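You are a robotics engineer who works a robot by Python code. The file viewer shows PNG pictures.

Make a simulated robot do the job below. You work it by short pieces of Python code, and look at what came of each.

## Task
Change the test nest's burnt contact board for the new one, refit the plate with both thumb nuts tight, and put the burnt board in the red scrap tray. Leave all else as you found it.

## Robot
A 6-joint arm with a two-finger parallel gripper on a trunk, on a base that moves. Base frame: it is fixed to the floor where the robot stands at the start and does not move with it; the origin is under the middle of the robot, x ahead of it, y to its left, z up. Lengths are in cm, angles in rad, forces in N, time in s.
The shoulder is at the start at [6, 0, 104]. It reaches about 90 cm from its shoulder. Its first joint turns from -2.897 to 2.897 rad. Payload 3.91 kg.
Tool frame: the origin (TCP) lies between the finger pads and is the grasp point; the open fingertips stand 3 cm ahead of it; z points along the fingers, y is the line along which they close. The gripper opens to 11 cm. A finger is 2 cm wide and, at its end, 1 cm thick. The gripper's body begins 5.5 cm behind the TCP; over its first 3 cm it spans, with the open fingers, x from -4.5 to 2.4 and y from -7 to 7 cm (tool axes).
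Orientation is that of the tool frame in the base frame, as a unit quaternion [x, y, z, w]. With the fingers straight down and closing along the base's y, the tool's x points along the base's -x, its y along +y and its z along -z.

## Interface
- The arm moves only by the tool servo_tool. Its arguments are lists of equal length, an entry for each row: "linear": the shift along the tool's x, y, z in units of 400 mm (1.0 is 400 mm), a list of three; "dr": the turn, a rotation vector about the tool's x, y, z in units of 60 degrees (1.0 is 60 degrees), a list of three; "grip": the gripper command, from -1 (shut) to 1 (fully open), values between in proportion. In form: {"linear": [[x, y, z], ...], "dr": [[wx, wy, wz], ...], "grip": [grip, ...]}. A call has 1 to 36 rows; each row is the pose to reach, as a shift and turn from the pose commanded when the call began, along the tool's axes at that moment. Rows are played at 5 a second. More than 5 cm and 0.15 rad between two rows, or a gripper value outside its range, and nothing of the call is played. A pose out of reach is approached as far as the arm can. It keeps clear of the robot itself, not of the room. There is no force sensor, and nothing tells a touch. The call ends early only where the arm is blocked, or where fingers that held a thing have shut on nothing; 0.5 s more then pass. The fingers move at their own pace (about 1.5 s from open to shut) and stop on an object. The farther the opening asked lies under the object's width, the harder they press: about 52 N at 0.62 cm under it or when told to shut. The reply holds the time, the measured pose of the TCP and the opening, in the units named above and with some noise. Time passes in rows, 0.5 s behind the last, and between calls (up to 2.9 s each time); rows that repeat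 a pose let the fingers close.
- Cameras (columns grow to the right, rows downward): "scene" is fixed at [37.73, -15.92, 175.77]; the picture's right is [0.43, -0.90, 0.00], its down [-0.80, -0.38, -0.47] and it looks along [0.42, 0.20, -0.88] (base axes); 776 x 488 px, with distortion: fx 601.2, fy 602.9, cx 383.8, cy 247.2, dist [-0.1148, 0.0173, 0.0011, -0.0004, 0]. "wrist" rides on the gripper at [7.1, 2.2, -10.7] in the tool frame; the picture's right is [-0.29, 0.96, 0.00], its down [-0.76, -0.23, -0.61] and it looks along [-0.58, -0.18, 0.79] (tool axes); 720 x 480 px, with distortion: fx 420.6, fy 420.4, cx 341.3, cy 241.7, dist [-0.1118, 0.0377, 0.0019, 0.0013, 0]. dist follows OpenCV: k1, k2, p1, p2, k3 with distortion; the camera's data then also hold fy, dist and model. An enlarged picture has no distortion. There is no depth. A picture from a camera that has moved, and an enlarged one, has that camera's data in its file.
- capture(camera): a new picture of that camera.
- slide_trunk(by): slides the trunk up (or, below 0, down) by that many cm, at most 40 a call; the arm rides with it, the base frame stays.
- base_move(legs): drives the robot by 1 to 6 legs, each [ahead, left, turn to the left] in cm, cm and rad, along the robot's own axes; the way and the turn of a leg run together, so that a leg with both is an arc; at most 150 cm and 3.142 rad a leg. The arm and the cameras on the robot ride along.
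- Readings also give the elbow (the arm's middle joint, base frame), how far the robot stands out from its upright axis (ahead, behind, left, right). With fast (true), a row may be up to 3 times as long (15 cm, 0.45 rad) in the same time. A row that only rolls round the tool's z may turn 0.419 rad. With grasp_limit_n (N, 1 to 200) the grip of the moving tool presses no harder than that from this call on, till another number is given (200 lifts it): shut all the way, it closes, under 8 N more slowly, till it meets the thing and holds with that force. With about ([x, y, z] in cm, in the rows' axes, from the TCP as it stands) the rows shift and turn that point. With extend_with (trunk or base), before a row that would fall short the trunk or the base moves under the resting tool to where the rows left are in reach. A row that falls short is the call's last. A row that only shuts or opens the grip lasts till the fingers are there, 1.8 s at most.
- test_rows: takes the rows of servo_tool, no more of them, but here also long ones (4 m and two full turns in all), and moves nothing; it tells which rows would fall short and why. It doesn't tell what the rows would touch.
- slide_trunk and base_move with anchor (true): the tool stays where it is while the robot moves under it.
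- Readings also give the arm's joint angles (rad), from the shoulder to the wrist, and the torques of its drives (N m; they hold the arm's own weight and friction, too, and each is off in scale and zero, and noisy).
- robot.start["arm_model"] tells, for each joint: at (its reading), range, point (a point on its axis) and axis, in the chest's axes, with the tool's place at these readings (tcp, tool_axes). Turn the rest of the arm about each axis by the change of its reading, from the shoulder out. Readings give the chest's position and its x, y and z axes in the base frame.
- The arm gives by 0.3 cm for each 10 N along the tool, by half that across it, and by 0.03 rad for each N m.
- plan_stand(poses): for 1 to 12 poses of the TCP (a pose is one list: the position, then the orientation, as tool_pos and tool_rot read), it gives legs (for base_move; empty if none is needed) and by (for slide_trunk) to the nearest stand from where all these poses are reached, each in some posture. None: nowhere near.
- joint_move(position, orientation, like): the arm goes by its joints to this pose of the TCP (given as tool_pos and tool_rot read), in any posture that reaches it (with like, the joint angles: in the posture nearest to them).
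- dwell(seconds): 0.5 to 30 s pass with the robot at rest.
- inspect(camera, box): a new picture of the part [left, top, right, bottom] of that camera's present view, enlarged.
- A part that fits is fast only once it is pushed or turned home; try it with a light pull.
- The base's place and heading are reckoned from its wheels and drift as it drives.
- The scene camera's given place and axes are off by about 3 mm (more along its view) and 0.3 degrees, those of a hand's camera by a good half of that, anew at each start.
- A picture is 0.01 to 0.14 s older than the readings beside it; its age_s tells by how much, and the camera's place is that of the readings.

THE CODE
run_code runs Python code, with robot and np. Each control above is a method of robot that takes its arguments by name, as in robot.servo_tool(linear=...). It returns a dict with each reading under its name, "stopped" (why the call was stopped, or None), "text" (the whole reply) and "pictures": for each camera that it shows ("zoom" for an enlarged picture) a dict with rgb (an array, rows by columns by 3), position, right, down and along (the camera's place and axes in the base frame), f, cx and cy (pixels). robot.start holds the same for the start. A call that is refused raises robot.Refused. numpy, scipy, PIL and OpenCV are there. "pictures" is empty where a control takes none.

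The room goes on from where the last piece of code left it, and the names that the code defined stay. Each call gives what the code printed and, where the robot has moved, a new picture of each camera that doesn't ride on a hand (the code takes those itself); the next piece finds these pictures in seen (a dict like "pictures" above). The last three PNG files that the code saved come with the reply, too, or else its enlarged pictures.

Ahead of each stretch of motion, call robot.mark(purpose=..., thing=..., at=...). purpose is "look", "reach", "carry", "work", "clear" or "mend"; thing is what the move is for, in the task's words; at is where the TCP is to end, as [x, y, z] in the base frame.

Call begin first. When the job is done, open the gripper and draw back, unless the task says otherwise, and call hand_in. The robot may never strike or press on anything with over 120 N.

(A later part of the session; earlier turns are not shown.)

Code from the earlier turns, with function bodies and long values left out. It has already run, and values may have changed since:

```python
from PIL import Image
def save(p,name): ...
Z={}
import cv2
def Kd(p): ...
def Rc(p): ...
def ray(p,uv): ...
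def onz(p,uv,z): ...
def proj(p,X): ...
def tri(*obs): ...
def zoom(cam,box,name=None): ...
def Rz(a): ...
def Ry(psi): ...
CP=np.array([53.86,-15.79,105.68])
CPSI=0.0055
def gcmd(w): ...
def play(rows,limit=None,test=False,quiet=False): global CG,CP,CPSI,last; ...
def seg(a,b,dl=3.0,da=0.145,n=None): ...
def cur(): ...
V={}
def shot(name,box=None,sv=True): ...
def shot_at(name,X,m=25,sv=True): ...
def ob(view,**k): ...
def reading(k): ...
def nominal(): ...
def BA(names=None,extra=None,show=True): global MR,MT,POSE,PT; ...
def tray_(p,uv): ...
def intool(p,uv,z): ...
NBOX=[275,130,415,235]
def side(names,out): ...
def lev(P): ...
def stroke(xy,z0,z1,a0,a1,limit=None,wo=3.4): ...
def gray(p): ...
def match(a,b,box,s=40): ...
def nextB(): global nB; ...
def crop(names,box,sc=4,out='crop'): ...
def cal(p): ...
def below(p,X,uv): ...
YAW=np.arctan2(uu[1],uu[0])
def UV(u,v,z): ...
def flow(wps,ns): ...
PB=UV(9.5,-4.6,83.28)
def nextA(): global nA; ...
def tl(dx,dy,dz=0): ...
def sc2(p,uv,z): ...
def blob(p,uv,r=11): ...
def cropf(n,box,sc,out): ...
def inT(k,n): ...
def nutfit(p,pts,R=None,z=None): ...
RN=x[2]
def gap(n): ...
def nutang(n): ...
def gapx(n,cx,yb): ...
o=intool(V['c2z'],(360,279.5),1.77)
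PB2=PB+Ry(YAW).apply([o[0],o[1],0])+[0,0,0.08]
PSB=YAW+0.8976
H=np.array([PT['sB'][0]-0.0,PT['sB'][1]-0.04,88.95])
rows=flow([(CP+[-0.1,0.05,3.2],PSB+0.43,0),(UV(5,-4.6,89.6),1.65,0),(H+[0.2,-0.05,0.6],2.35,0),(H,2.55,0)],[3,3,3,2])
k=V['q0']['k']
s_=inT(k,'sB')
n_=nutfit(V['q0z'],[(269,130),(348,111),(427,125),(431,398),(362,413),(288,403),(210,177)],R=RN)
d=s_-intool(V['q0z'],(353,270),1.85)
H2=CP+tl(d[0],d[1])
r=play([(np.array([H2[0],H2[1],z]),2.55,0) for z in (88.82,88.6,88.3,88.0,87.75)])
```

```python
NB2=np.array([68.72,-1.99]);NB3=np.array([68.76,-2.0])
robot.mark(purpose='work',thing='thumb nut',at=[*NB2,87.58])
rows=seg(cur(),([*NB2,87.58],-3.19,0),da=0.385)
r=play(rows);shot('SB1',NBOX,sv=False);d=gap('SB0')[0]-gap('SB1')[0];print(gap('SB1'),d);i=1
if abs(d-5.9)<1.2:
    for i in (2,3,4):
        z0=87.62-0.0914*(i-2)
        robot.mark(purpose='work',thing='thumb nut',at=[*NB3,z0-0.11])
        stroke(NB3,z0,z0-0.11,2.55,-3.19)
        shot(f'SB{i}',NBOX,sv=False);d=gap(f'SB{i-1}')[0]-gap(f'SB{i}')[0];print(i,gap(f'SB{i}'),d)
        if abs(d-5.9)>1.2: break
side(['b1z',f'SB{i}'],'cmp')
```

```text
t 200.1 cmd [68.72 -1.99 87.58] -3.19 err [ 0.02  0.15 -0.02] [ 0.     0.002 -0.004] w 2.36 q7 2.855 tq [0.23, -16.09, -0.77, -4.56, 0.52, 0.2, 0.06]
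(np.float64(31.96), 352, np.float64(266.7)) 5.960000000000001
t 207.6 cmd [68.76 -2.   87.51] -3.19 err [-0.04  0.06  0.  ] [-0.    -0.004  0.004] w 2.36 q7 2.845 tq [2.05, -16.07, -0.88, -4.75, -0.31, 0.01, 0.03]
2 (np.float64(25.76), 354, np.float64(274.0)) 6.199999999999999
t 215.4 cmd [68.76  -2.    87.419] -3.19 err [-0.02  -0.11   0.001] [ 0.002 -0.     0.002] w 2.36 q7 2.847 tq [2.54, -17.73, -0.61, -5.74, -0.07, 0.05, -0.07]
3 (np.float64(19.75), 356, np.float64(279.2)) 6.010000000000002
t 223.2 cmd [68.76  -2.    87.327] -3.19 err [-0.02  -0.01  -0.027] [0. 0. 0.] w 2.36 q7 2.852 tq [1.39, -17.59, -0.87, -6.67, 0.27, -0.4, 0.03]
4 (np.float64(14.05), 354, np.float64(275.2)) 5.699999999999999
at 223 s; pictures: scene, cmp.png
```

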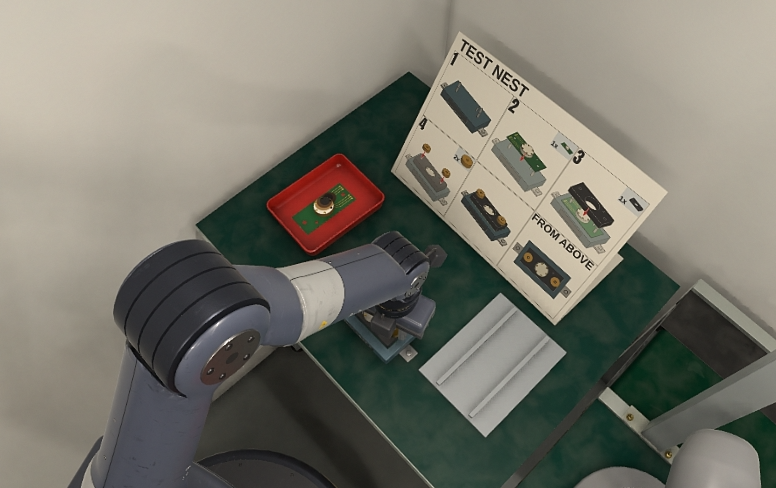

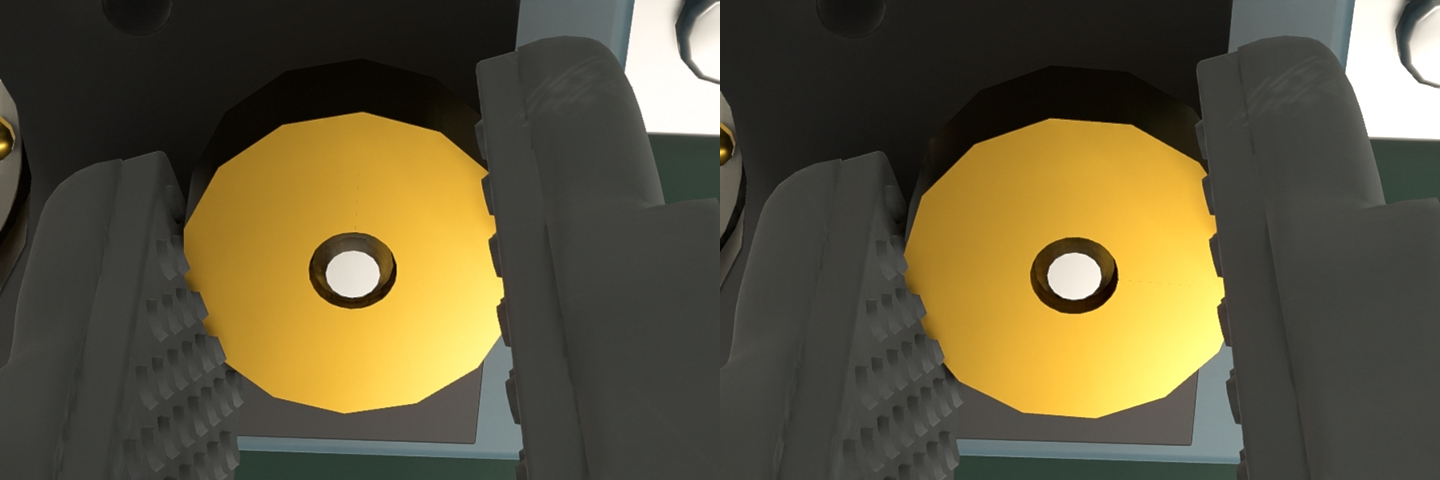

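```python
robot.mark(purpose='work',thing='thumb nut',at=[*NB3,87.3])
a0=1.96
rows=[(CP.copy(),CPSI,3.4)]
rows+=seg(rows[-1],([*NB3,87.35],a0,3.4),da=0.412)
rows+=[rows[-1],(np.array([*NB3,87.35]),a0,0)]
rows+=seg(rows[-1],([*NB3,87.31],a0-2.8,0),da=0.36);rows+=seg(rows[-1],([*NB3,87.30],a0-3.7,0),da=0.15)
r=play(rows,limit=55);shot('SB5',NBOX,sv=False);print(gap('SB5'));side(['SB4','SB5'],'cmp')
```

```text
t 230.2 cmd [68.76 -2.   87.3 ] -1.74 err [-0.09 -0.08 -0.14] [0.    0.003 0.001] w 2.32 q7 1.403 tq [2.12, -17.2, -0.72, -4.91, -0.14, 0.14, -0.04]
(np.float64(10.67), 351, np.float64(267.4))
at 230 s; pictures: scene, cmp.png
```

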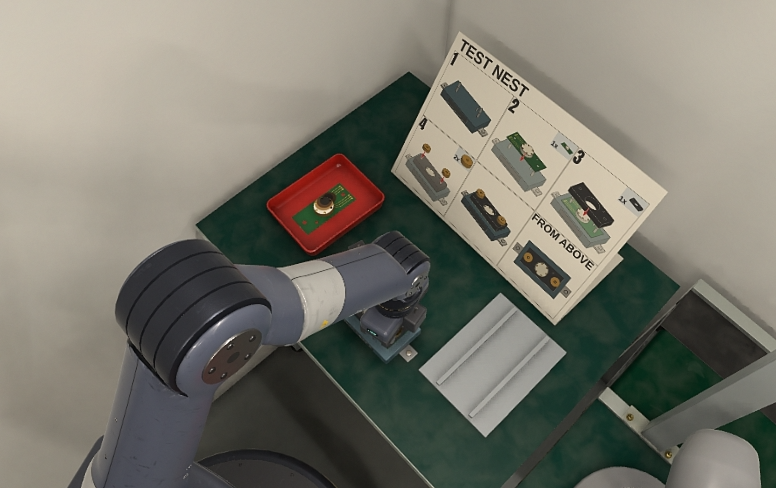

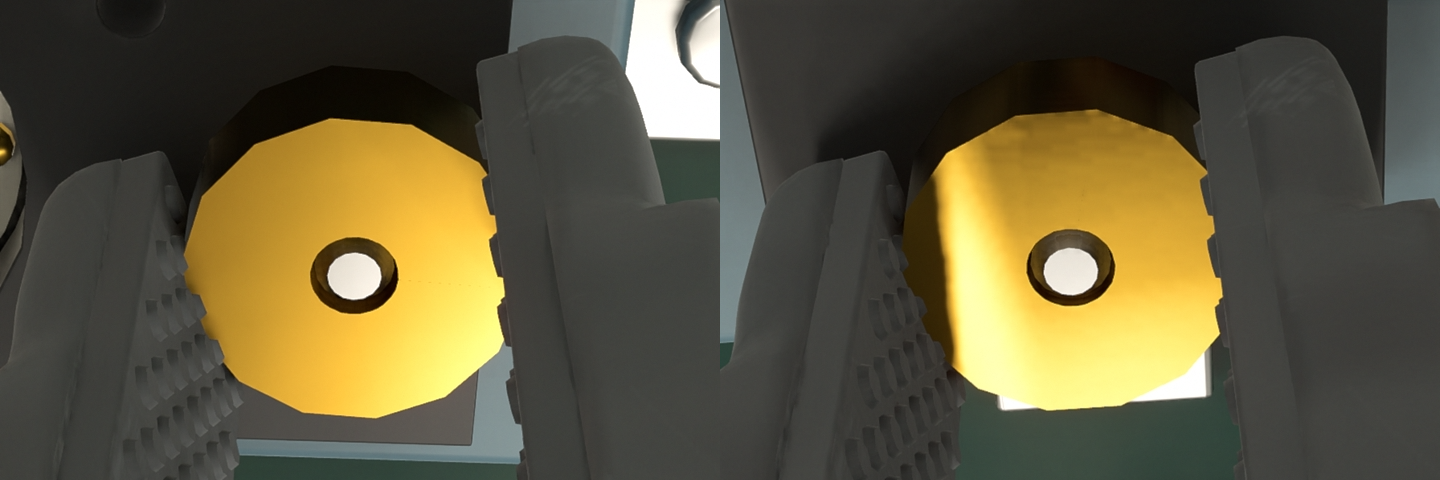

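```python
r=play(seg(cur(),(CP.copy(),CPSI-0.2,0),da=0.07));shot('SB6',NBOX,sv=False);print(gap('SB6'));side(['SB5','SB6'],'cmp')
def hp(n):
    g=gray(V[n])[100:420,190:520];return np.clip(128+14*(g-cv2.medianBlur(g,5)),0,255)
Image.fromarray(np.vstack([np.hstack([hp(n) for n in row]) for row in (['SA5a','SA5','SA6','SA7'],['SB3','SB4','SB5','SB6'])]).astype(np.uint8)).save('crop.png')
```

```text
t 231.2 cmd [68.76 -2.   87.3 ] -1.94 err [-0.09 -0.04 -0.13] [-0.001  0.002  0.011] w 2.32 q7 1.59 tq [1.05, -17.66, -0.94, -7.04, 0.45, -0.37, 0.5]
(np.float64(11.55), 338, np.float64(270.0))
at 231 s; pictures: scene, cmp.png, crop.png
```

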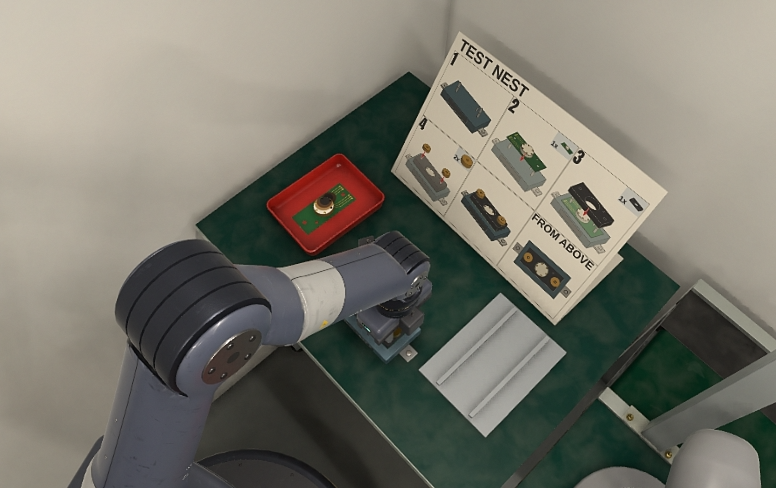

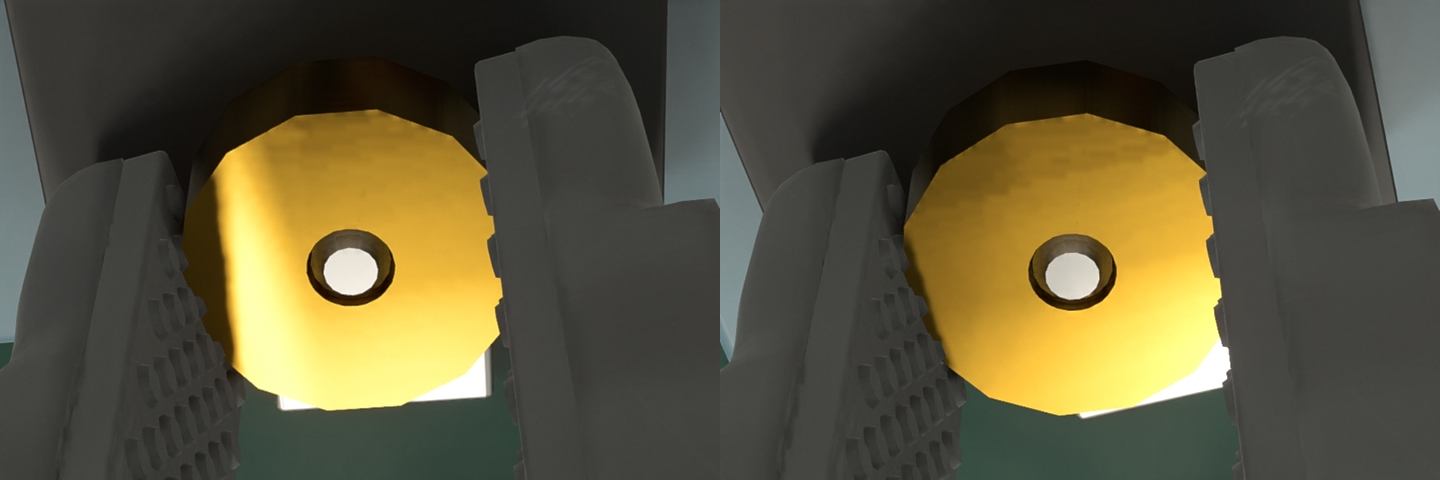

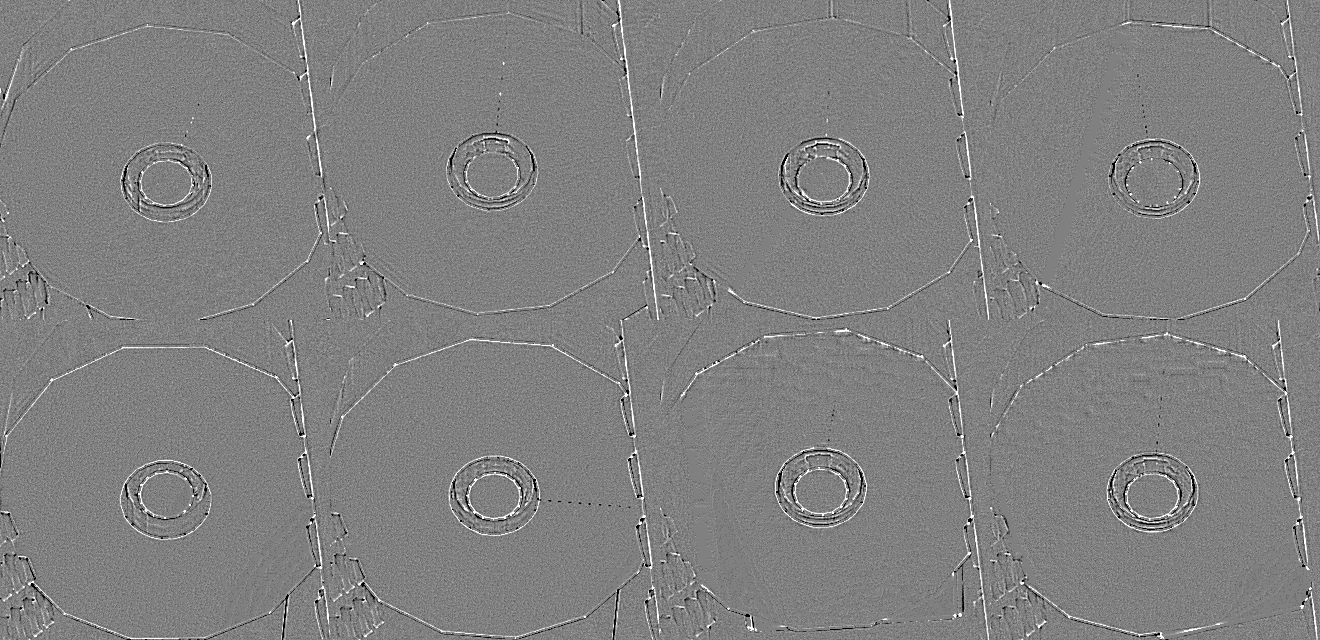

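```python
r=play(seg(cur(),(CP.copy(),CPSI-0.21,0),da=0.07));shot('SB7',NBOX,sv=False);side(['SB6','SB7'],'cmp')
```

```text
t 232.0 cmd [68.76 -2.   87.3 ] -2.15 err [ 0.05 -0.07 -0.03] [-0.001  0.006  0.023] w 2.33 q7 1.789 tq [1.38, -17.65, -0.72, -6.49, 0.74, -0.44, 0.66]
at 232 s; pictures: scene, cmp.png
```

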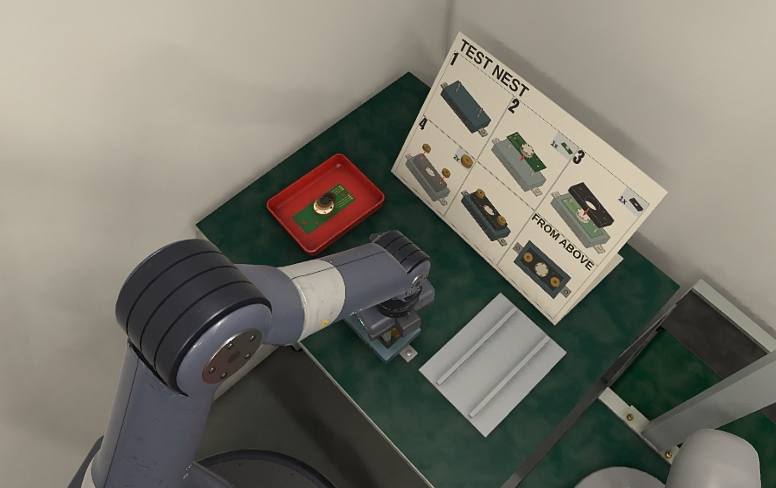

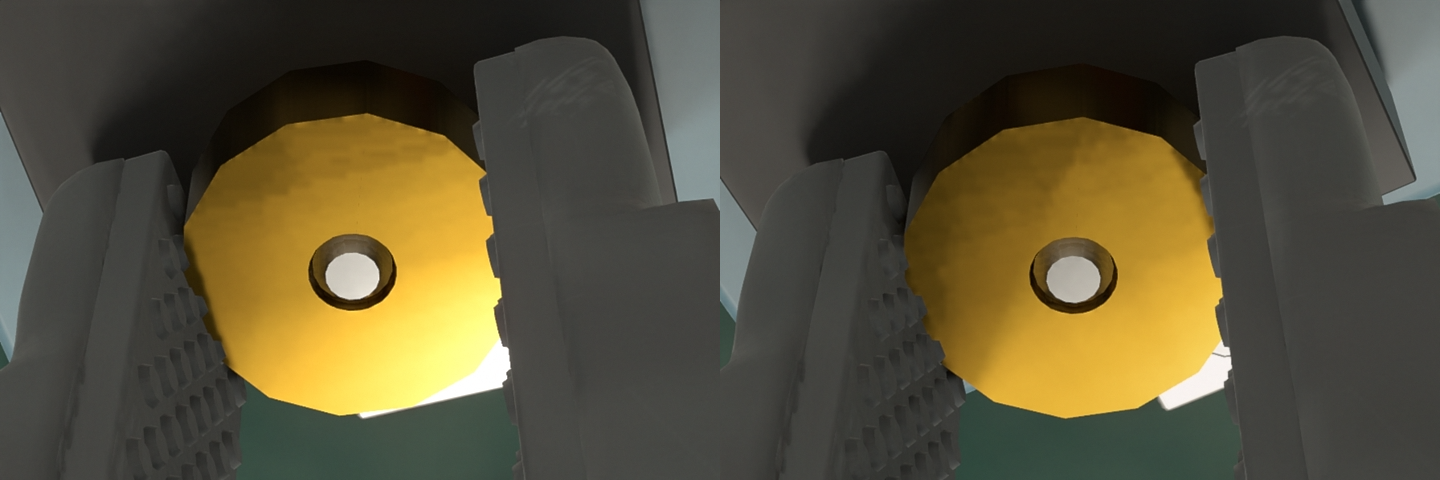

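```python
robot.mark(purpose='clear',thing='thumb nut',at=[61,9,100])
r=play([(CP.copy(),CPSI,4.0)]);shot('SB8',NBOX,sv=False);side(['SB7','SB8'],'cmp')
print(gapx('SB7',353,313),gapx('SA8',348,320),gapx('d0z',363,318),gapx('b1z',352,308))
rows=flow([(CP+[0,0,2.6],CPSI+0.1,4.4),([65.5,2.5,96.5],-1.35,8),([61,9,100],-0.55,11)],[2,5,5])
r=play(rows)
shot_at('fin',[UV(a,b,z) for a in(-4,4) for b in(-9,9) for z in(80.3,85.5)],m=5)
zoom('scene',[255,140,575,445],'sc');
```

```text
t 232.8 cmd [68.76 -2.   87.3 ] -2.15 err [ 0.09 -0.03 -0.02] [ 0.003 -0.001 -0.006] w 4.02 q7 1.81 tq [0.73, -17.19, -0.97, -4.86, 0.02, -0.05, 0.02]
10.937695656862104 10.609449825692934 11.106499552121818 11.157824227047286
t 236.0 cmd [ 61.   9. 100.] -0.55 err [ 0.04  0.07 -0.05] [-0.004  0.001  0.003] w 10.94 q7 0.431 tq [1.65, -9.22, -0.74, -6.46, 0.15, 0.06, 0.04]
at 236 s; pictures: scene, cmp.png, fin.png, sc.png
```

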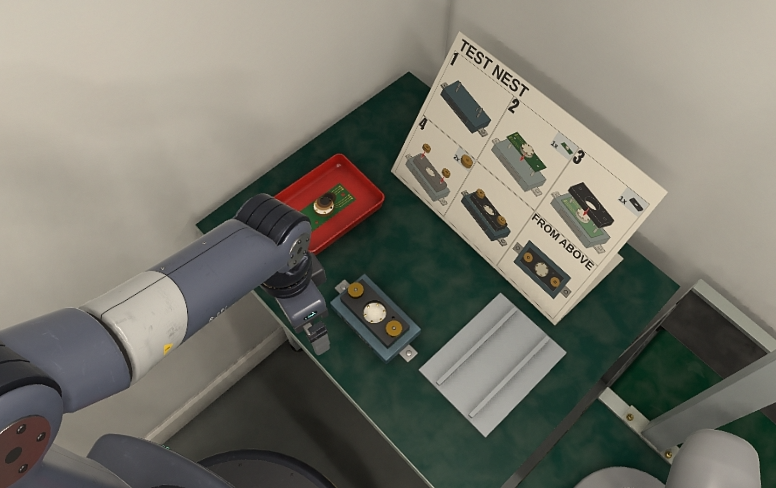

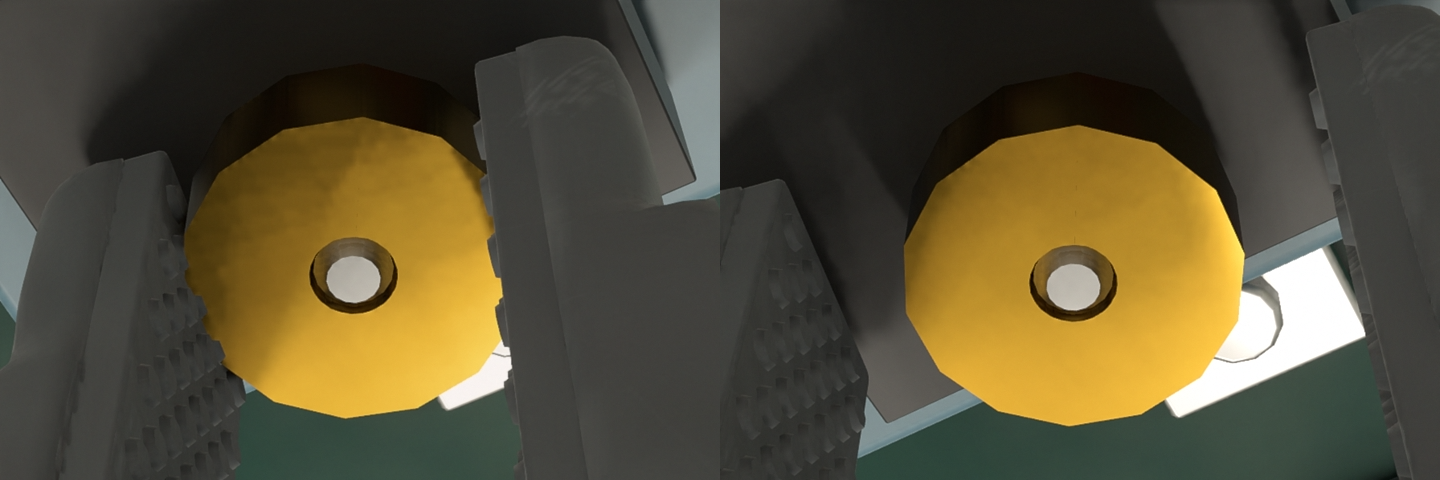

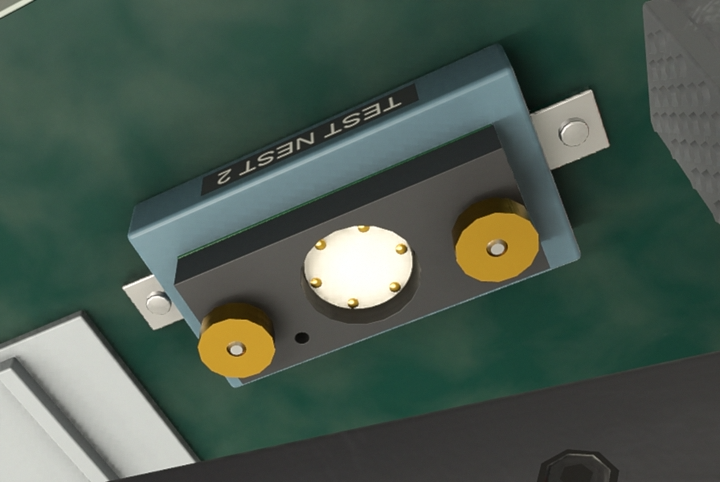

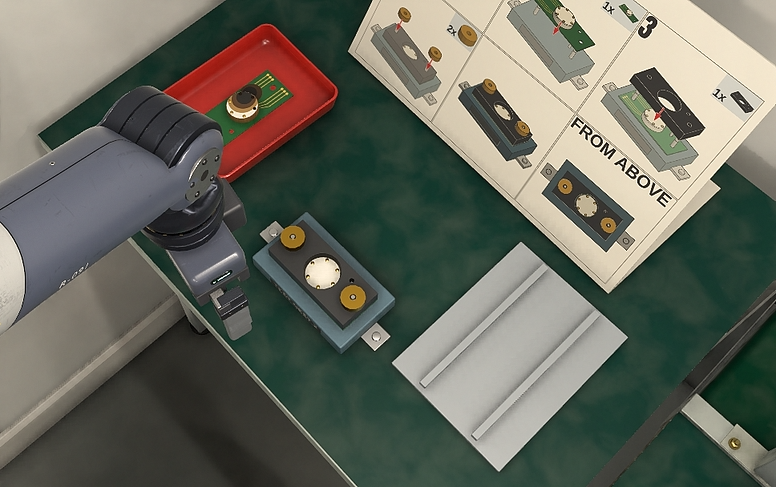

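```python
print('now',gapx('SB8',353,321),gapx('SA8',348,320),'start',gapx('b1z',352,308),gapx('d0z',363,318))
p=zoom('scene',[340,275,410,345])
Image.fromarray(np.hstack([Z['nest2']['rgb'],p['rgb']]).astype(np.uint8)).save('cmp.png')
```

```text
now 11.069407698597956 10.609449825692934 start 11.157824227047286 11.106499552121818
at 236 s; pictures: cmp.png
```

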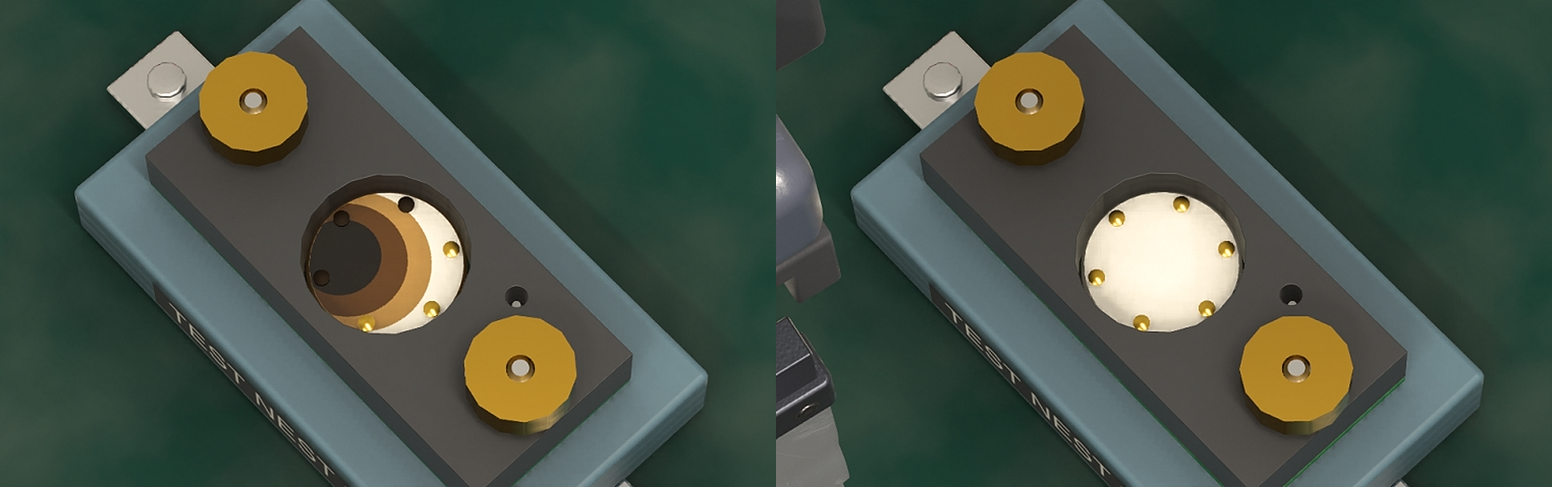

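Request:
hand_in()

```text
Handed in.
```

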